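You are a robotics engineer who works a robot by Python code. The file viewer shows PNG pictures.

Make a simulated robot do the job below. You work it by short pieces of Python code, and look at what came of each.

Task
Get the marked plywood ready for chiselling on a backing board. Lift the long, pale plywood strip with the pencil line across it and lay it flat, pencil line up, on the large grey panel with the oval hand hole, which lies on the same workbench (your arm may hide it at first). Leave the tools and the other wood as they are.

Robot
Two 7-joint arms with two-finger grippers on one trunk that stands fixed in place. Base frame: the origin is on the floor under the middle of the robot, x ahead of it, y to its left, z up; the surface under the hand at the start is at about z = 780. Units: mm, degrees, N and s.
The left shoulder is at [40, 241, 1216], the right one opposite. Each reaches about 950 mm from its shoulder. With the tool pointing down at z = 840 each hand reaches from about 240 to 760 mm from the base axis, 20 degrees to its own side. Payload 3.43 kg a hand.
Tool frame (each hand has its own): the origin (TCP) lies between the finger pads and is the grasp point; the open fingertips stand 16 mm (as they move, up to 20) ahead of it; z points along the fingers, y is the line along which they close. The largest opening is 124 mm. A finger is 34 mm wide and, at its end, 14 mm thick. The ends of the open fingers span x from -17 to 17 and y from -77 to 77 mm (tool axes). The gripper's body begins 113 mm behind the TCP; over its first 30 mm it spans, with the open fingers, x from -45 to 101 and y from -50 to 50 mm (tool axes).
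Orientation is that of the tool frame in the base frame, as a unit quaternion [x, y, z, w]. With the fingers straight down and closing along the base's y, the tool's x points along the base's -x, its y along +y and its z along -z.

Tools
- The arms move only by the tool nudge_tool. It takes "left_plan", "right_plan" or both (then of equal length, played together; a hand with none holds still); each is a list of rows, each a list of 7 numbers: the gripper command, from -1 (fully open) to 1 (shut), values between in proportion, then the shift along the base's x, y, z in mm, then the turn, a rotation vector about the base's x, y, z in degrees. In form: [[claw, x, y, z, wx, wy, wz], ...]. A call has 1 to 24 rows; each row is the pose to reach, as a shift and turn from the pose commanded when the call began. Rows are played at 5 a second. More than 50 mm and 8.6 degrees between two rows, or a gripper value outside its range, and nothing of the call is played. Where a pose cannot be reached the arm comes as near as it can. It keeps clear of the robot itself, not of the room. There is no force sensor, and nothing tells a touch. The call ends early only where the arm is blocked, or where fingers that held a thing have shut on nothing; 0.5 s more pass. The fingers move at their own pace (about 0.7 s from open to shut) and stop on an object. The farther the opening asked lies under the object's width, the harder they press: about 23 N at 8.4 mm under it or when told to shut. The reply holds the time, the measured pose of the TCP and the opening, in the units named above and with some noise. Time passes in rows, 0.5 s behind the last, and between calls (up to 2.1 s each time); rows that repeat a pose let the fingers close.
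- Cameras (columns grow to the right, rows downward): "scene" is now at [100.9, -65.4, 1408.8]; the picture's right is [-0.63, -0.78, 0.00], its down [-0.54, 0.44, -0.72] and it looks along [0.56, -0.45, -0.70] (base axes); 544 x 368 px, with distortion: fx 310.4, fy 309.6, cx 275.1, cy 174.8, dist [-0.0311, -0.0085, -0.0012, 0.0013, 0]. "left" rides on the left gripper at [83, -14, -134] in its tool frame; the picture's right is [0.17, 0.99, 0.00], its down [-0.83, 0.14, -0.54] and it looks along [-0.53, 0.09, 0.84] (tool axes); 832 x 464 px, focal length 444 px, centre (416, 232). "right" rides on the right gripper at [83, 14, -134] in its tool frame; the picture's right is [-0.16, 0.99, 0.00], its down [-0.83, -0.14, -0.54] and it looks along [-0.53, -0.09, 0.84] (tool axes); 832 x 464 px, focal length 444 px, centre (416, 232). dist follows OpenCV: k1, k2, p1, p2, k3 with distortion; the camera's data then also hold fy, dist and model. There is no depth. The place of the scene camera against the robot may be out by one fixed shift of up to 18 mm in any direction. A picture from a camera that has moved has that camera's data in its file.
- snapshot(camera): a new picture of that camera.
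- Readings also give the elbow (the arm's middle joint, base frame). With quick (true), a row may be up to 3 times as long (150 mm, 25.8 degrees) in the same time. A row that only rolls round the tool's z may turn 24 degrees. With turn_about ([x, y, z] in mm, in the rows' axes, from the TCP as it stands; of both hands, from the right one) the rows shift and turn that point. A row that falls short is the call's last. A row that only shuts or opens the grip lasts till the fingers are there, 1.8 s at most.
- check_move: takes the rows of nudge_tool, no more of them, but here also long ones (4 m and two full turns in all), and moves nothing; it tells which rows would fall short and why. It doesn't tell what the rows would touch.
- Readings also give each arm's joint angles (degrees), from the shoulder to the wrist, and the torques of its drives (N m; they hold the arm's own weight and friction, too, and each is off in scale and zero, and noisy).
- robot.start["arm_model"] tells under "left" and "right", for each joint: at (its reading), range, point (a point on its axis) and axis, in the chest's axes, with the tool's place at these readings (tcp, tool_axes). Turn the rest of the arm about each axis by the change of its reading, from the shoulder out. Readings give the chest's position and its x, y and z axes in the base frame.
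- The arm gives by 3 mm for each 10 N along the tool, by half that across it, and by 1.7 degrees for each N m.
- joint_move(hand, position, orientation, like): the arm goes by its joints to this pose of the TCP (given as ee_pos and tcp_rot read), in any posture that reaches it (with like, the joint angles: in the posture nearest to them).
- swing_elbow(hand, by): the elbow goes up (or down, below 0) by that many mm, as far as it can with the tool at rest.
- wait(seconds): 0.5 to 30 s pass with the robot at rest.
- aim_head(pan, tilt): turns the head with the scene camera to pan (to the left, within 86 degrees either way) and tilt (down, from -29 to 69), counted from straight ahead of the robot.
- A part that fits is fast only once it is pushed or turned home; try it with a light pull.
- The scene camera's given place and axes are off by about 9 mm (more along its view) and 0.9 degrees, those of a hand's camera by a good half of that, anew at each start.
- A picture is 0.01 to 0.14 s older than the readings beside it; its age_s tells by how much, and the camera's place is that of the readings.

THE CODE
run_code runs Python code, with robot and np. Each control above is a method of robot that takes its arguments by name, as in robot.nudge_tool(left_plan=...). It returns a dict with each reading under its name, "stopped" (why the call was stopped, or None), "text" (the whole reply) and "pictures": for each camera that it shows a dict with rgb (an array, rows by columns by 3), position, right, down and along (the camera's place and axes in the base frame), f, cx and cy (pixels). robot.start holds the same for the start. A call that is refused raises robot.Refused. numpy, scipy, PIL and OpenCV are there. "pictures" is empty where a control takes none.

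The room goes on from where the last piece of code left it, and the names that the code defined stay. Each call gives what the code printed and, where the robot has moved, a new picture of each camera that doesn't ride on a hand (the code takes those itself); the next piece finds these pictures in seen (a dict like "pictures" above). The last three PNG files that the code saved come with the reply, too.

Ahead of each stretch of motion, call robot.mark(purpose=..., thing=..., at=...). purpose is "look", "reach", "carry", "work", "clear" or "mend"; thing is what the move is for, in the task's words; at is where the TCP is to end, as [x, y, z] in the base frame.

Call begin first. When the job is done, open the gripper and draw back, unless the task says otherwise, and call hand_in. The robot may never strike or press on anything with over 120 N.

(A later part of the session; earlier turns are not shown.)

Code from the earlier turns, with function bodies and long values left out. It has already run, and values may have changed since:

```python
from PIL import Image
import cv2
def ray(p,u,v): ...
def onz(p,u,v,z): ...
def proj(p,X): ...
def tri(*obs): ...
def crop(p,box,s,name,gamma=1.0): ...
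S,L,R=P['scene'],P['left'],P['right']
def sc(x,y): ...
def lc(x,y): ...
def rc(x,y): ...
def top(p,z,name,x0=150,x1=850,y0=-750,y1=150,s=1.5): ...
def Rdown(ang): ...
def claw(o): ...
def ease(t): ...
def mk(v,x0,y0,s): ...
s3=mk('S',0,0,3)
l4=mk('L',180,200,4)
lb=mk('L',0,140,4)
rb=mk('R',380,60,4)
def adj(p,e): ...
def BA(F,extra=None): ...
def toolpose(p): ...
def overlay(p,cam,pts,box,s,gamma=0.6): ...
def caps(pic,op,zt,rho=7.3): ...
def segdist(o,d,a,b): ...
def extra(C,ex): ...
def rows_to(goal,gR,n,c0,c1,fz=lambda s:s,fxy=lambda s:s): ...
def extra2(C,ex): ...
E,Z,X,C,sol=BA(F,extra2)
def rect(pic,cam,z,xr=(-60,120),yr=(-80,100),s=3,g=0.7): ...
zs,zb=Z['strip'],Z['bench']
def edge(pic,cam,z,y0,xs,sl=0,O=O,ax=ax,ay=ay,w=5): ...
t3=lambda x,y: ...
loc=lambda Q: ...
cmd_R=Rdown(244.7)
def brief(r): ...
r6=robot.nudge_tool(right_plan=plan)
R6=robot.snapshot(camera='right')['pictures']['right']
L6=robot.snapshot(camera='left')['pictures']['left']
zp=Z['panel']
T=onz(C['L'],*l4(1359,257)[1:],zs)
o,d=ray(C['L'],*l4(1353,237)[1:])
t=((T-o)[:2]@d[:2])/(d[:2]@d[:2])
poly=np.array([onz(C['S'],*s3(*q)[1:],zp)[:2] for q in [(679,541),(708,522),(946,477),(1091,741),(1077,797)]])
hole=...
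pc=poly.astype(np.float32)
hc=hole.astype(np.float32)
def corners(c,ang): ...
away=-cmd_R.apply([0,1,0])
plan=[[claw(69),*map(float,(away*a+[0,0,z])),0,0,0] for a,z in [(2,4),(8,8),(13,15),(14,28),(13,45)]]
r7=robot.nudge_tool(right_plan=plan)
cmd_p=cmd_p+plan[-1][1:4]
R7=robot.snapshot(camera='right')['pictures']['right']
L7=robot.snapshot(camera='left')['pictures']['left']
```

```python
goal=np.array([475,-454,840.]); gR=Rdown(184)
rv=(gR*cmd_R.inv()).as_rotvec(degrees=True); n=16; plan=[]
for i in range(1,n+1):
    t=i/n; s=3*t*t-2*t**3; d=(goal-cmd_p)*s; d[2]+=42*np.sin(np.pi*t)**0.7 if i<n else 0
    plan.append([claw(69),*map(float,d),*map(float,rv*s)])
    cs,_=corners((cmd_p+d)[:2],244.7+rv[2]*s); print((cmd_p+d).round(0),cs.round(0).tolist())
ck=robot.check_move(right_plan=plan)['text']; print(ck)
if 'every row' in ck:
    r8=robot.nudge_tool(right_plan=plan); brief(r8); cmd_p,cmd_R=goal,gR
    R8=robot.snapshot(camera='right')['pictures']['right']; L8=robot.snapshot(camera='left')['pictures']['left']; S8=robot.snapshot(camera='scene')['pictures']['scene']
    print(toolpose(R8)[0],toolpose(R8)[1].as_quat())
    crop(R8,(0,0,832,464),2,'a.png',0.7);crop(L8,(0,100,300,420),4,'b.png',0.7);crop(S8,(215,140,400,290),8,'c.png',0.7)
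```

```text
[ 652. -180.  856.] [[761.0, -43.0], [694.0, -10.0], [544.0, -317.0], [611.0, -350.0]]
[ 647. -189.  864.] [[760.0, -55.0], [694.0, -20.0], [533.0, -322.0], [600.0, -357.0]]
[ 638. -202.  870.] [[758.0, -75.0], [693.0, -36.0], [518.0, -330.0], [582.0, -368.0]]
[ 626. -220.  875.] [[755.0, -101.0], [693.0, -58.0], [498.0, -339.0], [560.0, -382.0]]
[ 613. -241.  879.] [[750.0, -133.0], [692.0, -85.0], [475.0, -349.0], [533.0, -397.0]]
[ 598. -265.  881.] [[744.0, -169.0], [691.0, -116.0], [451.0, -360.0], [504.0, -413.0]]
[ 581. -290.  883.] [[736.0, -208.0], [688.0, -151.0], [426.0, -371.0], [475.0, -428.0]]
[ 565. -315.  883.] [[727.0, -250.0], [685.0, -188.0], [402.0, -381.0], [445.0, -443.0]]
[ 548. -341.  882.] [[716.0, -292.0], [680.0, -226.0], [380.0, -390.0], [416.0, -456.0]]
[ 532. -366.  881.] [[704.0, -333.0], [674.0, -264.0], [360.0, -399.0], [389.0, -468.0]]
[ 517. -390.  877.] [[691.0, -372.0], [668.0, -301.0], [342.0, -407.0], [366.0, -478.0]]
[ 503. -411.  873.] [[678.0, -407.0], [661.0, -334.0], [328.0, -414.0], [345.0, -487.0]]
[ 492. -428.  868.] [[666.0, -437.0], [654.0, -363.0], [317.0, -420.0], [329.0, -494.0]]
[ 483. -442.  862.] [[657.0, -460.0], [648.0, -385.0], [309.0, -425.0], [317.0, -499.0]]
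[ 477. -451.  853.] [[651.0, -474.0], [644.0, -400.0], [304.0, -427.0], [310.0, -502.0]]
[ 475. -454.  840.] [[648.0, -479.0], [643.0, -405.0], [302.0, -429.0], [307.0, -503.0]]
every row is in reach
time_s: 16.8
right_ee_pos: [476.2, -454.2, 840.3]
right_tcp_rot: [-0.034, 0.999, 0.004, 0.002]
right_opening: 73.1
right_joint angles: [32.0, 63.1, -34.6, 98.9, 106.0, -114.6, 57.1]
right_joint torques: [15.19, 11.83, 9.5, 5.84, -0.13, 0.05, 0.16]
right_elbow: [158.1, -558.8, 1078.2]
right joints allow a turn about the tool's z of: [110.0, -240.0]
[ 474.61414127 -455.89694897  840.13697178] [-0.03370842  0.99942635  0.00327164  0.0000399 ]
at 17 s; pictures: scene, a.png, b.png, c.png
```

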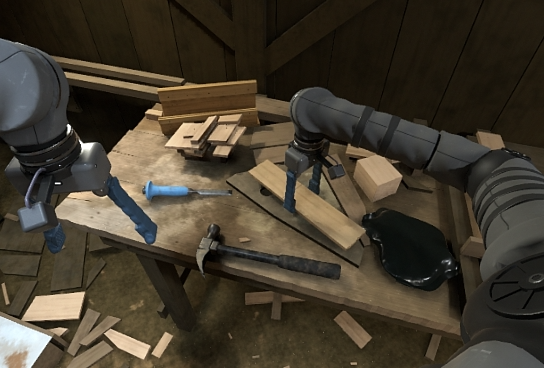

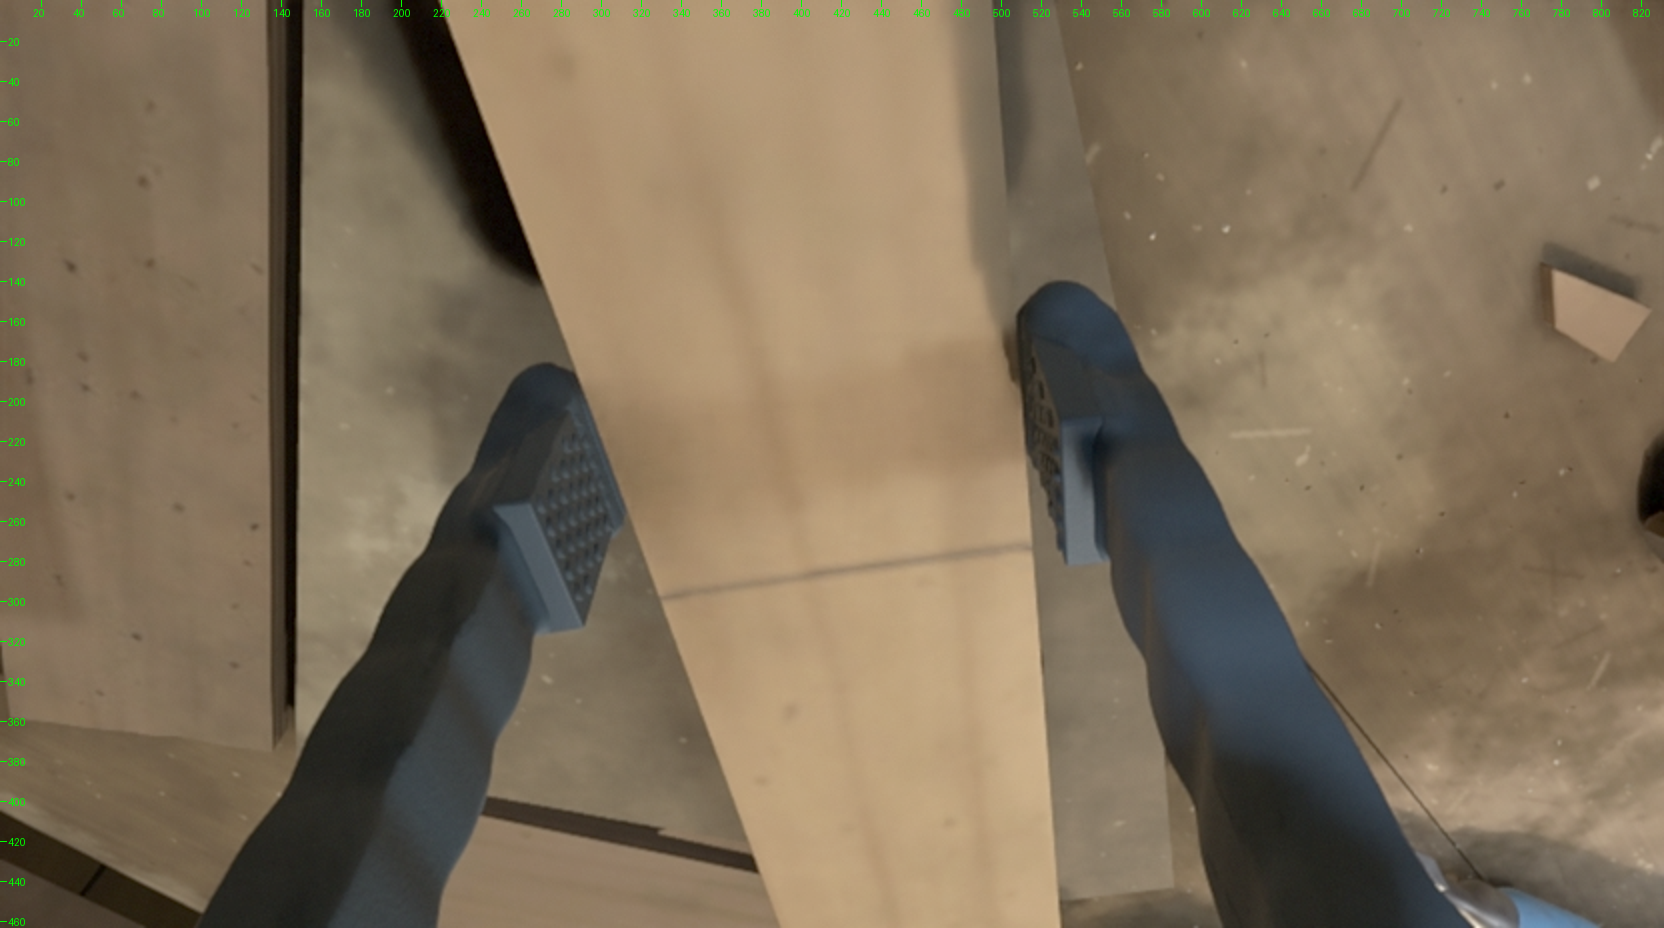

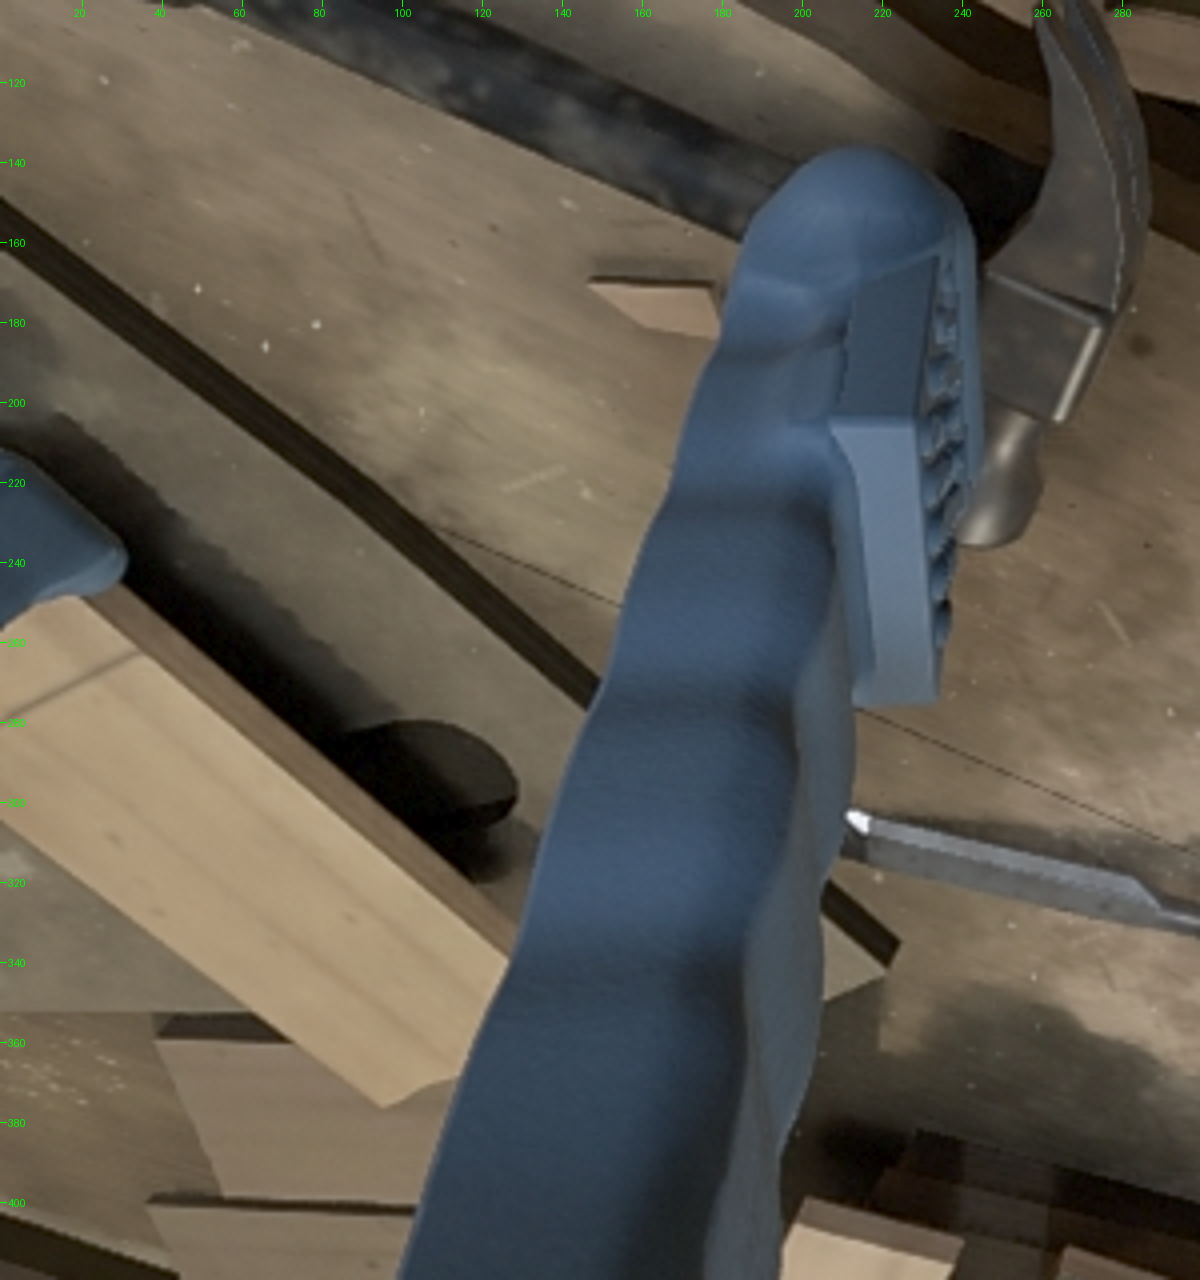

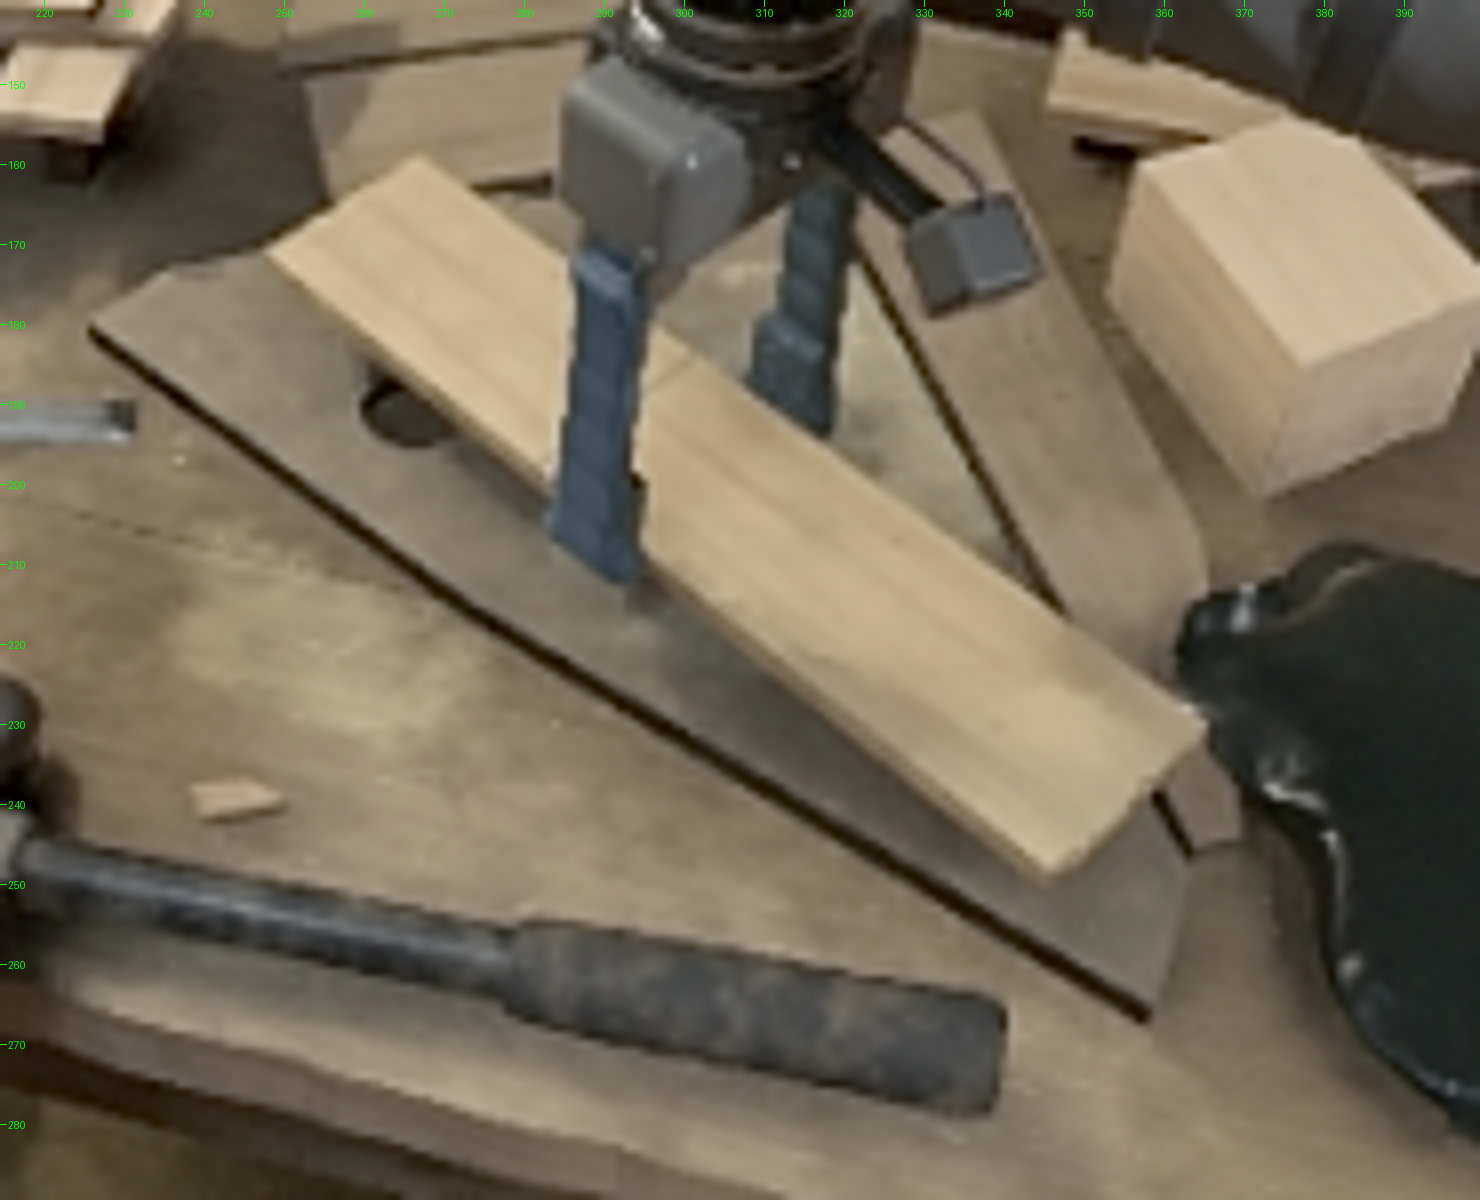

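```python
C['R8']=adj(R8,E['r']); e8=mk('S',215,140,8)
poly=np.array([onz(C['S'],*e8(*q)[1:],792)[:2] for q in [(90,322),(170,272),(810,157),(1190,872),(1150,1013),(465,598)]]); print(poly.round(0)); pc=poly.astype(np.float32)
for q in [(265,250),(418,154),(1210,722),(1050,868)]:
    Q=onz(C['S'],*e8(*q)[1:],829.5); print(Q.round(0),round(cv2.pointPolygonTest(pc,tuple(map(float,Q[:2])),True),1))
h=lambda x,y:(C['R8'],x/2-.5,y/2-.5); g=lambda o:(C[o[0]],o[1],o[2])
print('ptip',tri(h(1175,887),g(l4(166,571))))
print('pd1',tri(h(547,679),g(rb(419,626))))
print('p3',tri(h(297,749),g(rb(195,900)),g(e8(810,157))),'board',tri(h(273,750),g(rb(160,908)),g(e8(820,155))))
print('bench dots',tri(h(1153,237),g(lb(265,187))),tri(h(1226,229),g(lb(316,164))))
```

```text
[[ 684. -363.]
 [ 687. -400.]
 [ 586. -627.]
 [ 287. -486.]
 [ 265. -441.]
 [ 501. -387.]]
[ 641. -412.  830.] 37.6
[ 648. -484.  830.] 1.8
[ 306. -505.  830.] -9.8
[ 302. -432.  830.] -0.5
ptip (array([ 682.5, -362.5,  794.7]), [0.1, 0.1])
pd1 (array([ 563.8, -539.3,  799.5]), [0.2, 0.2])
p3 (array([ 586.1, -621.7,  797.2]), [0.4, 3.2, 3.6]) board (array([ 584.9, -628.5,  796.5]), [1.5, 1.6, 3.1])
bench dots (array([ 463.9, -383. ,  782.2]), [1.1, 1.1]) (array([ 463.9, -367.8,  781.9]), [1.1, 1.1])
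at 17 s; pictures: none, as the robot has not moved
```

```python
goal=np.array([476,-447,810.5])
robot.mark(purpose='carry',thing='long pale plywood strip with the pencil line',at=goal.tolist())
d=goal-cmd_p
plan=[[claw(69),float(d[0]*a),float(d[1]*a),float(d[2]*b),0,0,0] for a,b in [(.4,.25),(.8,.55),(1,.8),(1,.93),(1,1)]]
r9=robot.nudge_tool(right_plan=plan); brief(r9); cmd_p=goal
R9=robot.snapshot(camera='right')['pictures']['right']; L9=robot.snapshot(camera='left')['pictures']['left']; S9=robot.snapshot(camera='scene')['pictures']['scene']
print(toolpose(R9)[0],toolpose(R9)[1].as_quat())
crop(R9,(0,0,832,464),2,'a.png',0.7);crop(L9,(0,100,300,420),4,'b.png',0.7);crop(S9,(215,140,400,290),8,'c.png',0.7)
```

```text
time_s: 18.0
right_ee_pos: [475.3, -446.1, 812.1]
right_tcp_rot: [-0.034, 0.999, 0.003, 0.0]
right_opening: 73.1
right_joint angles: [30.0, 61.0, -35.2, 97.6, 101.8, -111.6, 55.6]
right_joint torques: [14.35, 11.46, 8.08, 5.74, -0.06, -0.1, 0.18]
right_elbow: [158.8, -553.7, 1060.9]
right joints allow a turn about the tool's z of: [120.0, -230.0]
[ 474.5994549  -446.4064592   811.48891371] [-0.03353477  0.99943571  0.00186995 -0.00042399]
at 18 s; pictures: scene, a.png, b.png, c.png
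```

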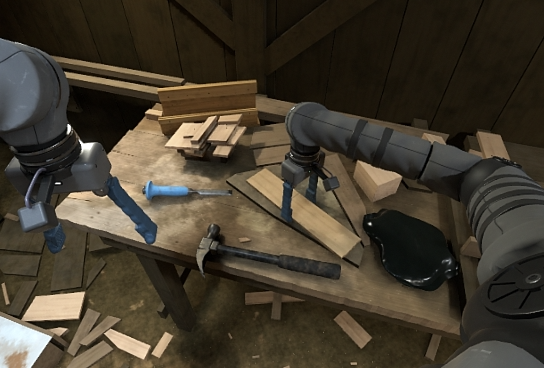

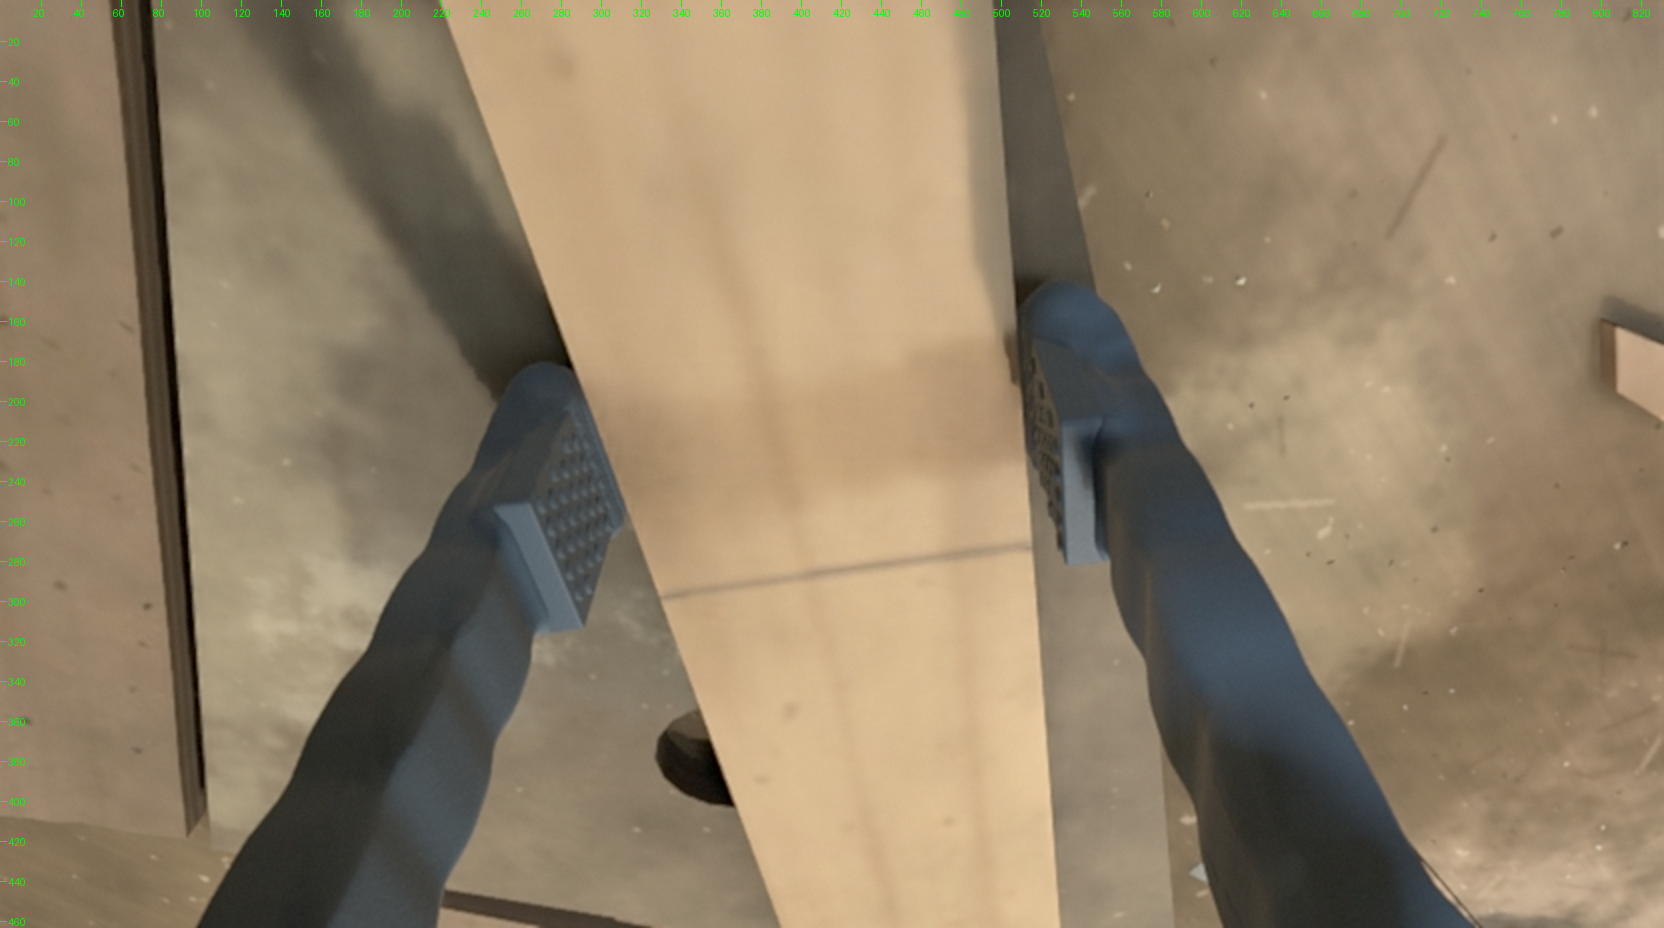

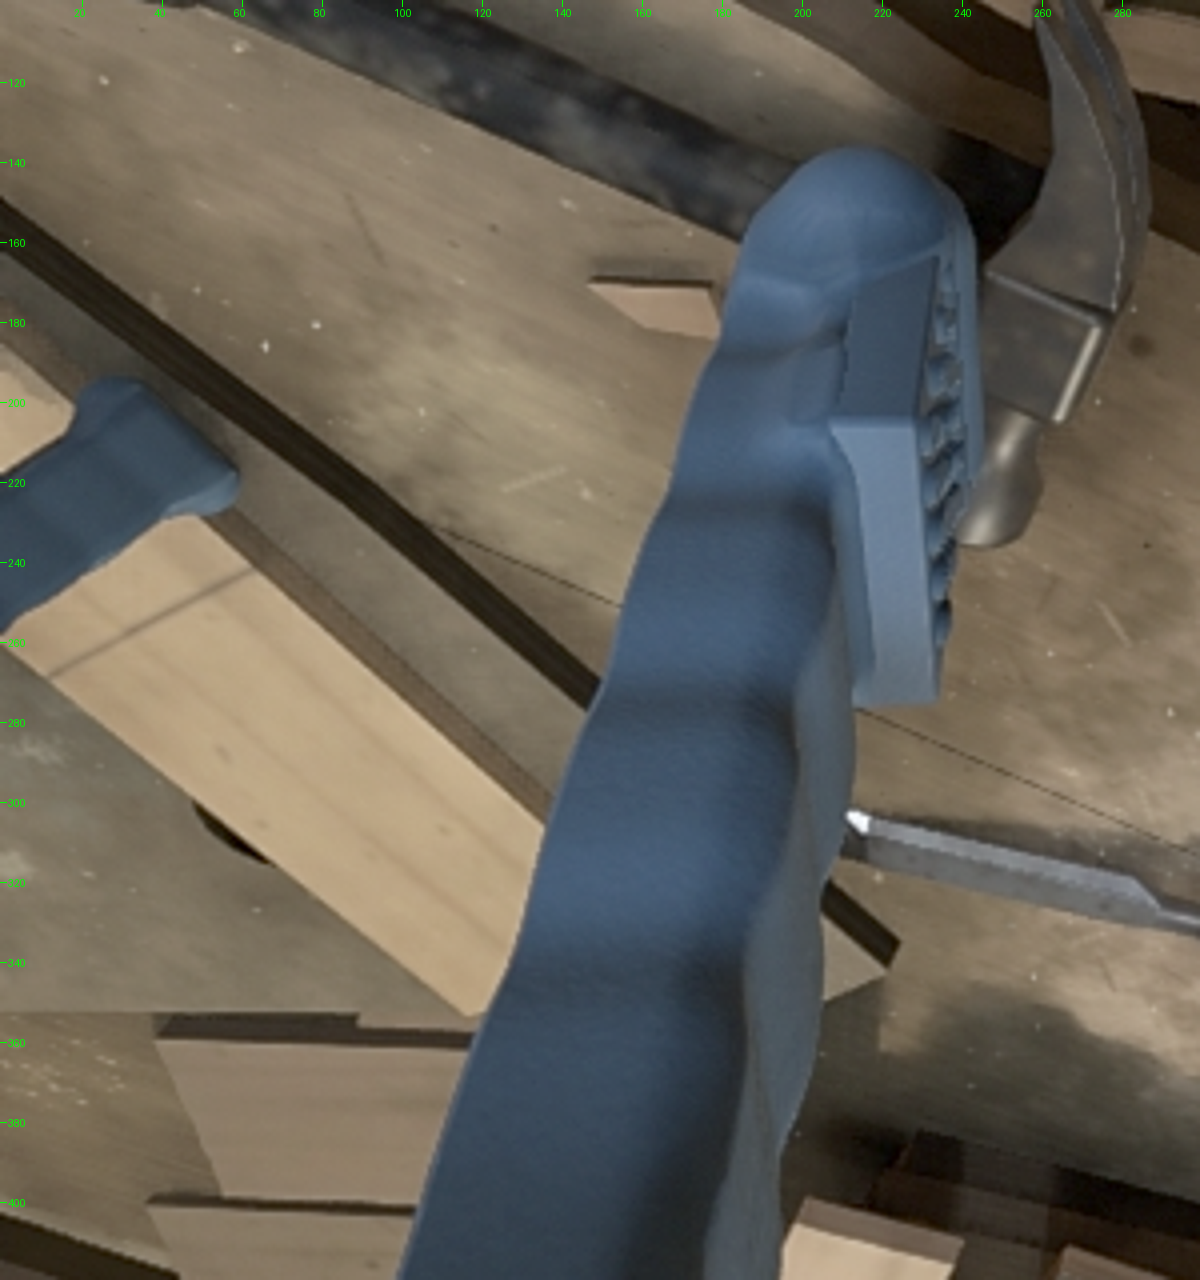

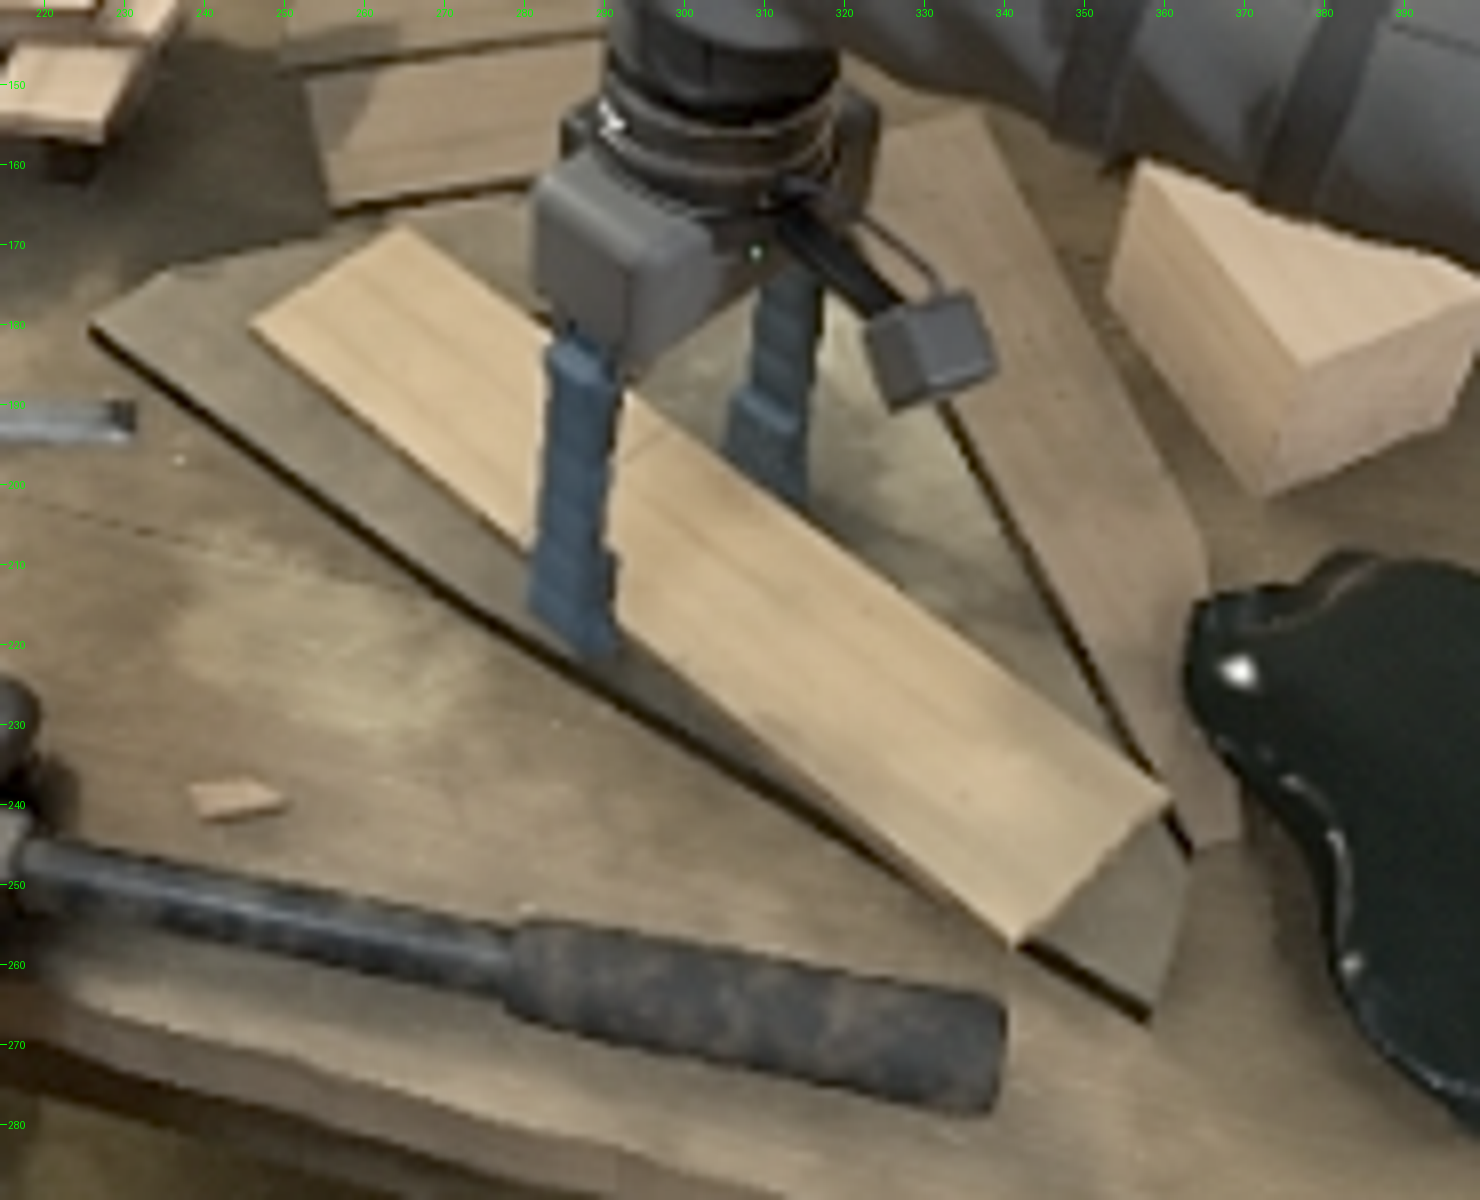

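```python
S9b=robot.snapshot(camera='scene')['pictures']['scene']
def cc(p,box=(345,195,470,300),s=6,g=.55):
    im=Image.fromarray((255*(p['rgb']/255.)**g).astype(np.uint8)).crop(box); return np.array(im.resize((im.width*s,im.height*s),Image.BICUBIC))
Image.fromarray(np.vstack([np.hstack([cc(S),cc(S8)]),np.hstack([cc(S9),cc(S9b)])])).save('a.png')
```

```text
at 18 s; pictures: a.png
```

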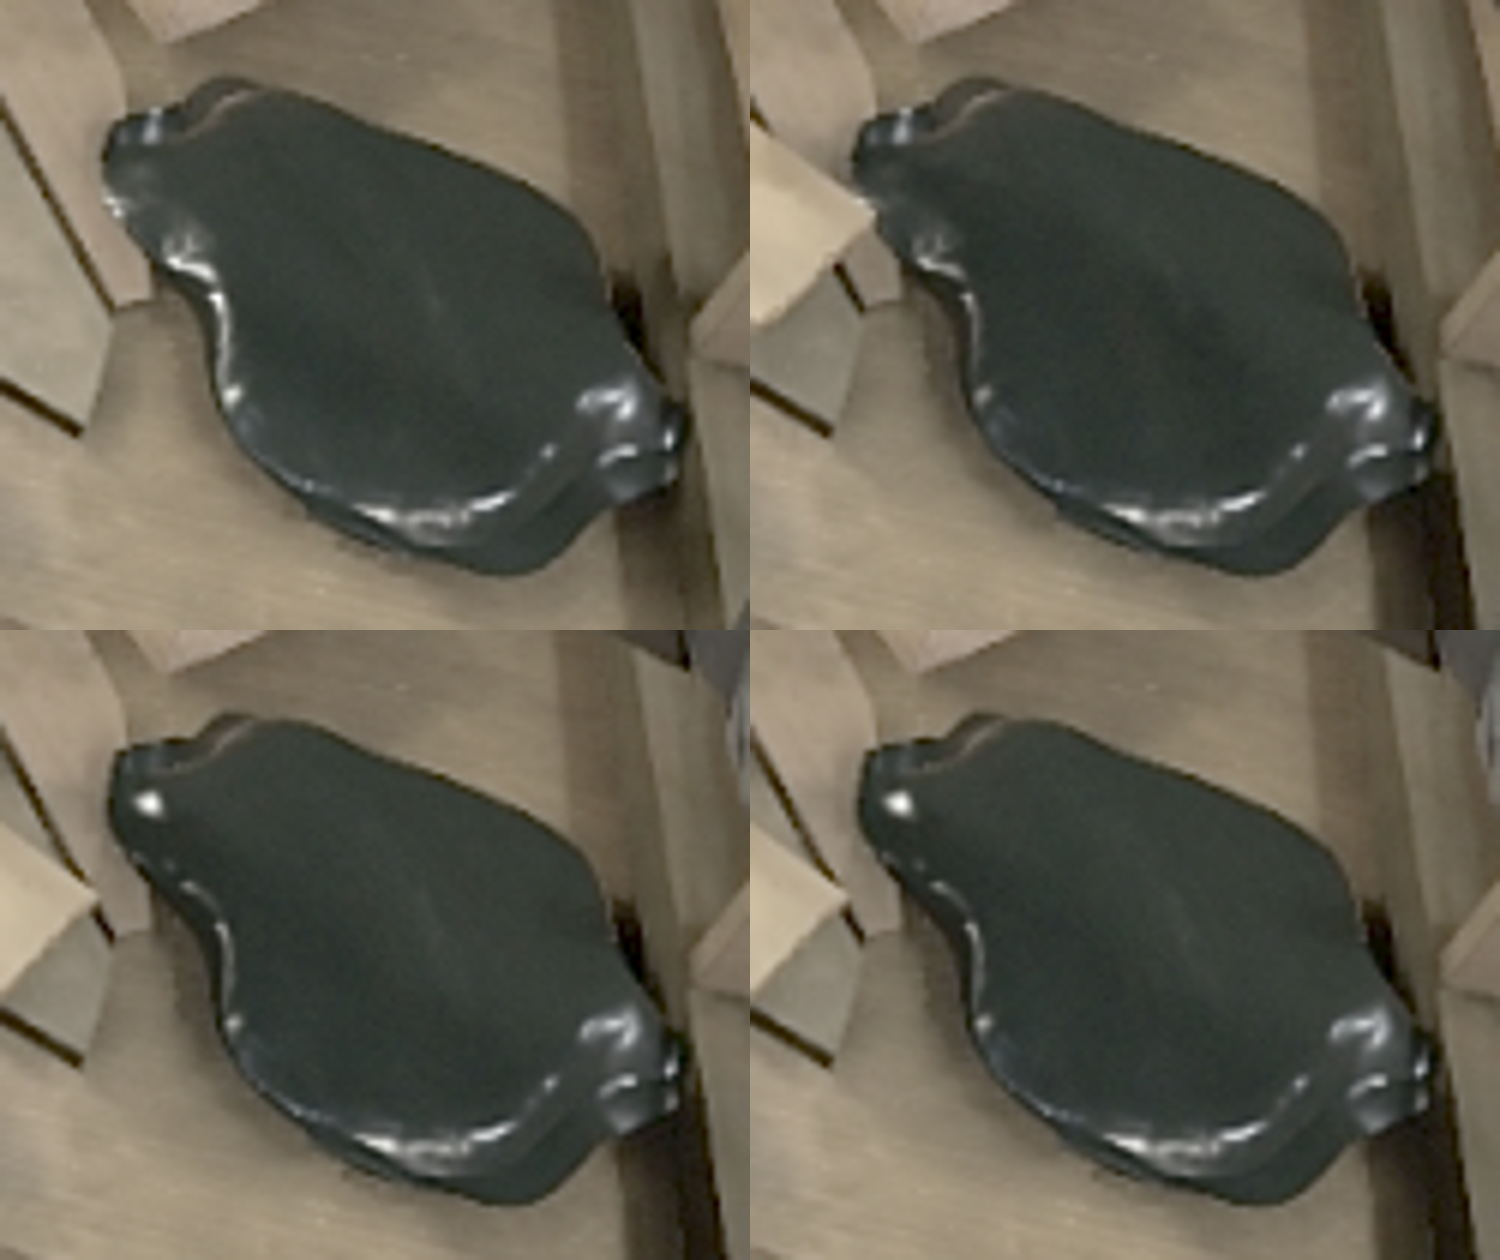

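```python
end=cmd_p+[-12,-35,165]
robot.mark(purpose='clear',thing='long pale plywood strip with the pencil line',at=end.tolist())
plan=[[claw(92),0,0,0,0,0,0],[claw(100),0,0,8,0,0,0],[claw(112),0,0,28,0,0,0],[-1,-1,-4,60,0,0,0],[-1,-4,-13,98,0,0,0],[-1,-8,-24,132,0,0,0],[-1,-11,-32,155,0,0,0],[-1,-12,-35,165,0,0,0]]
r10=robot.nudge_tool(right_plan=plan); brief(r10); cmd_p=end
R10=robot.snapshot(camera='right')['pictures']['right']; L10=robot.snapshot(camera='left')['pictures']['left']; S10=robot.snapshot(camera='scene')['pictures']['scene']
crop(R10,(0,0,832,464),2,'a.png',0.8)
Image.fromarray(np.vstack([cc(S,(50,70,530,320),3,.8),cc(S10,(50,70,530,320),3,.8)])).save('b.png')
crop(S10,(215,140,400,290),8,'c.png',0.7)
```

```text
time_s: 20.7
right_ee_pos: [462.7, -483.0, 976.2]
right_tcp_rot: [-0.034, 0.999, 0.003, 0.0]
right_opening: 124.2
right_joint angles: [47.4, 72.0, -36.8, 102.2, 128.5, -131.1, 67.1]
right_joint torques: [14.96, 10.04, 8.88, 3.47, 0.04, -0.1, 0.16]
right_elbow: [154.1, -582.5, 1145.5]
right joints allow a turn about the tool's z of: [110.0, -260.0]
at 21 s; pictures: scene, a.png, b.png, c.png
```

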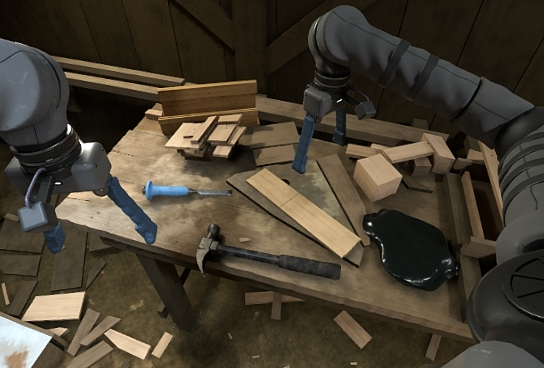

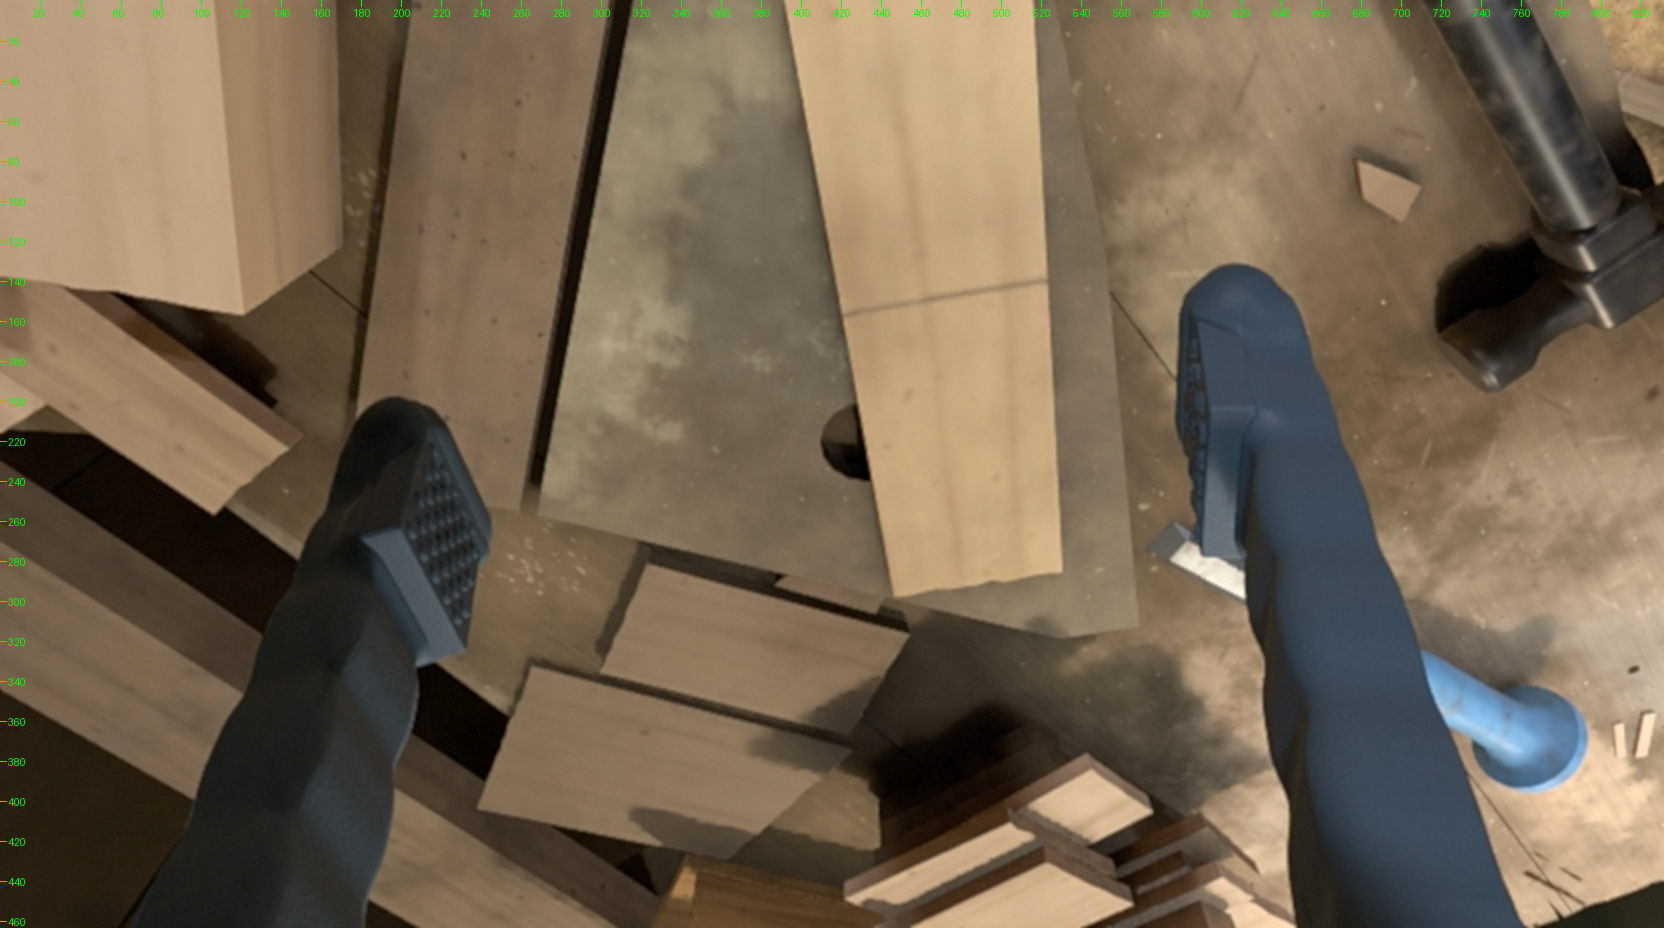

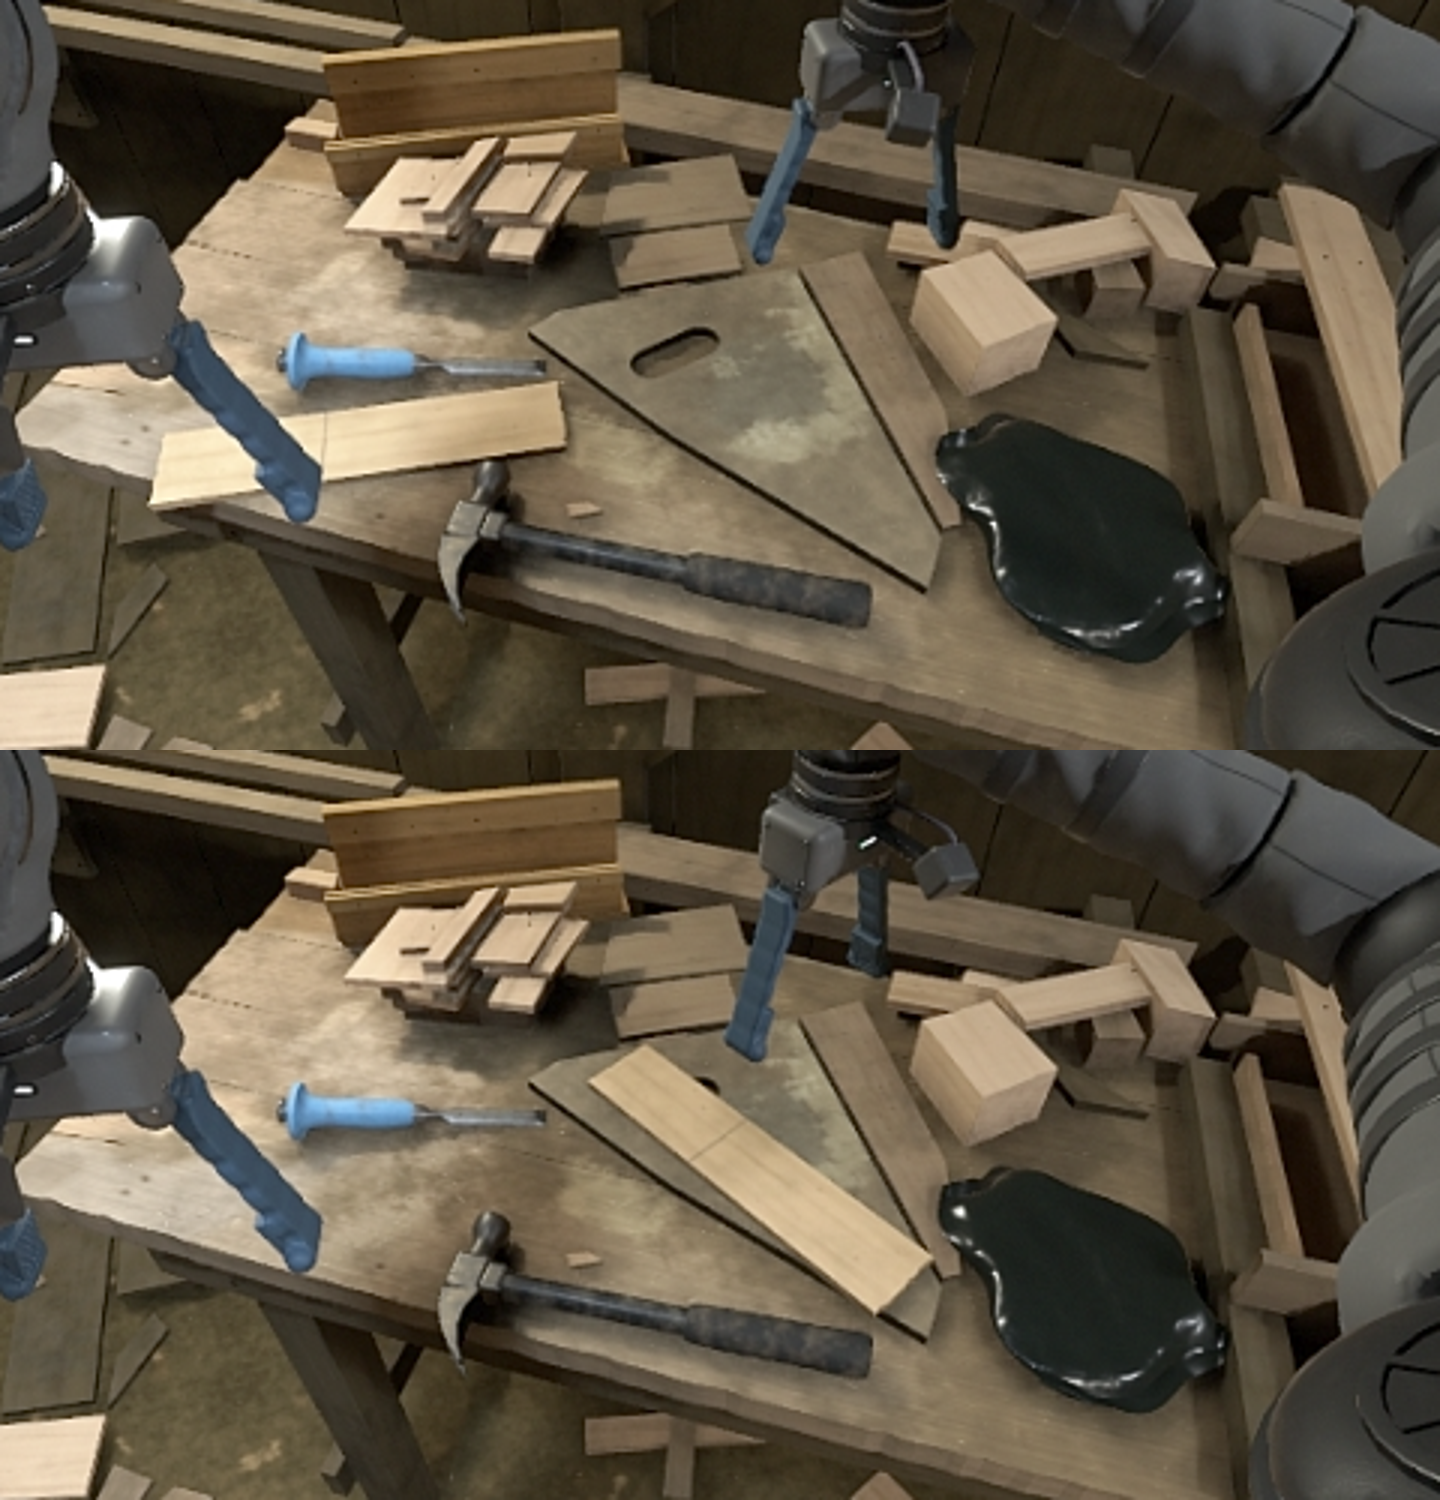

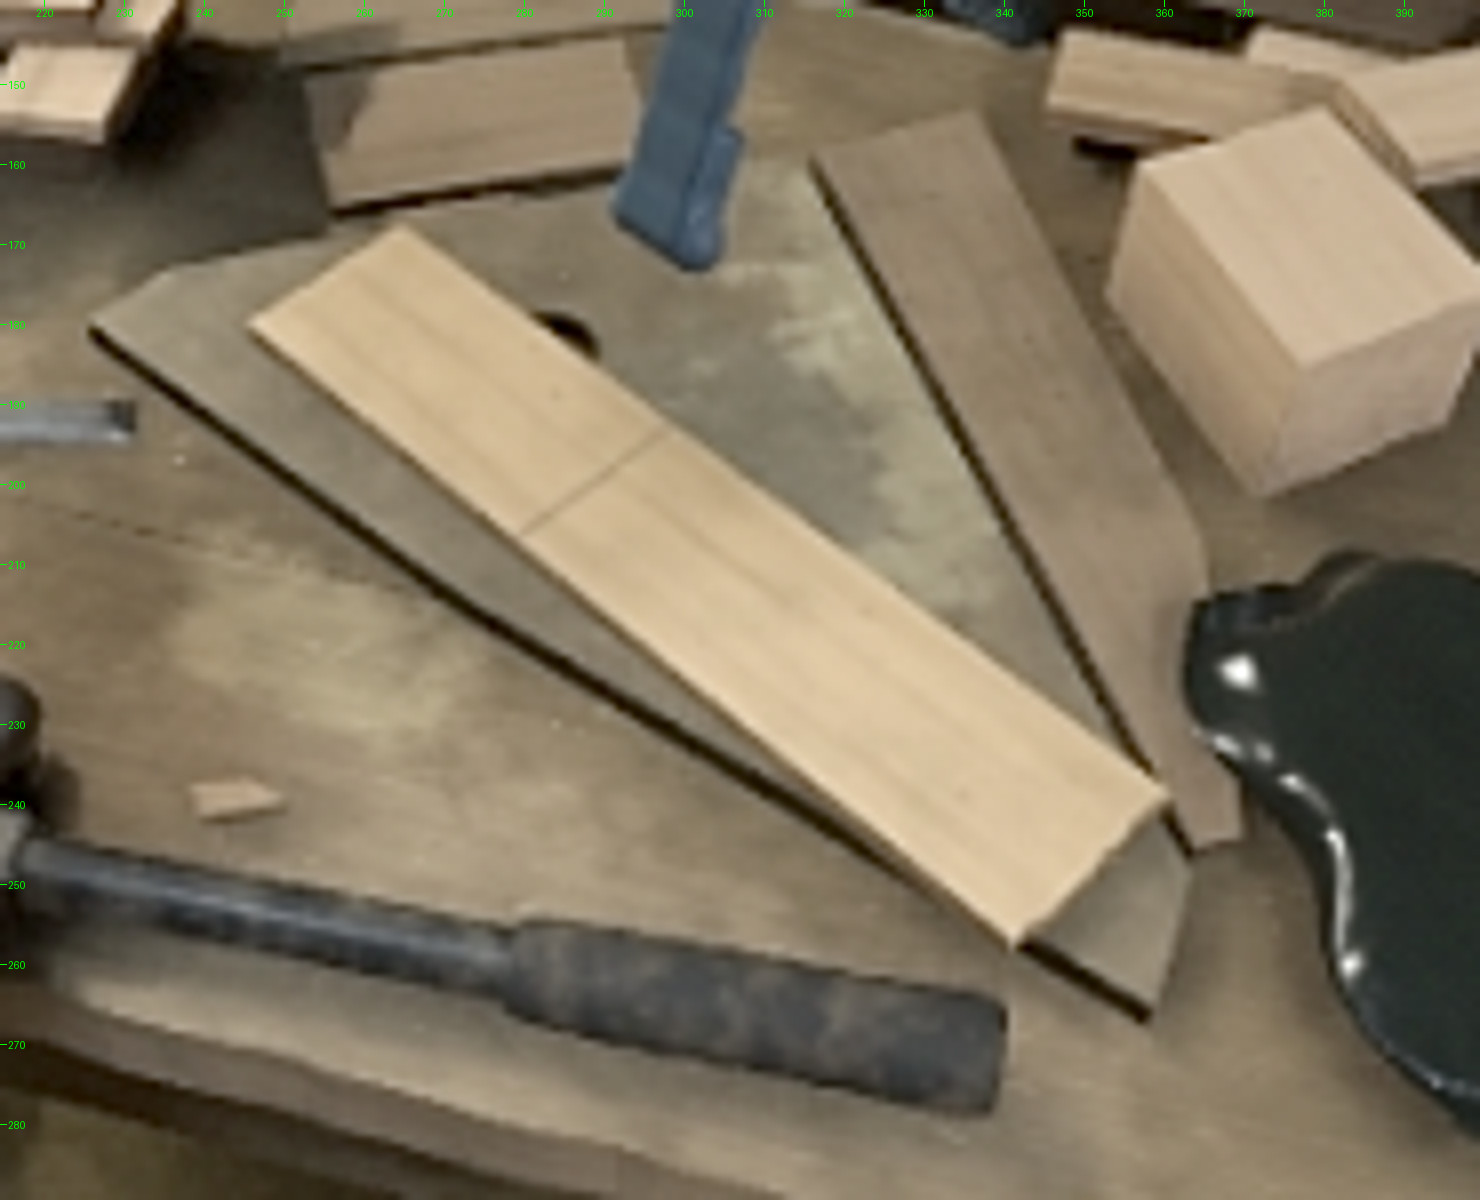

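Request:
hand_in()

```text
Handed in.
```

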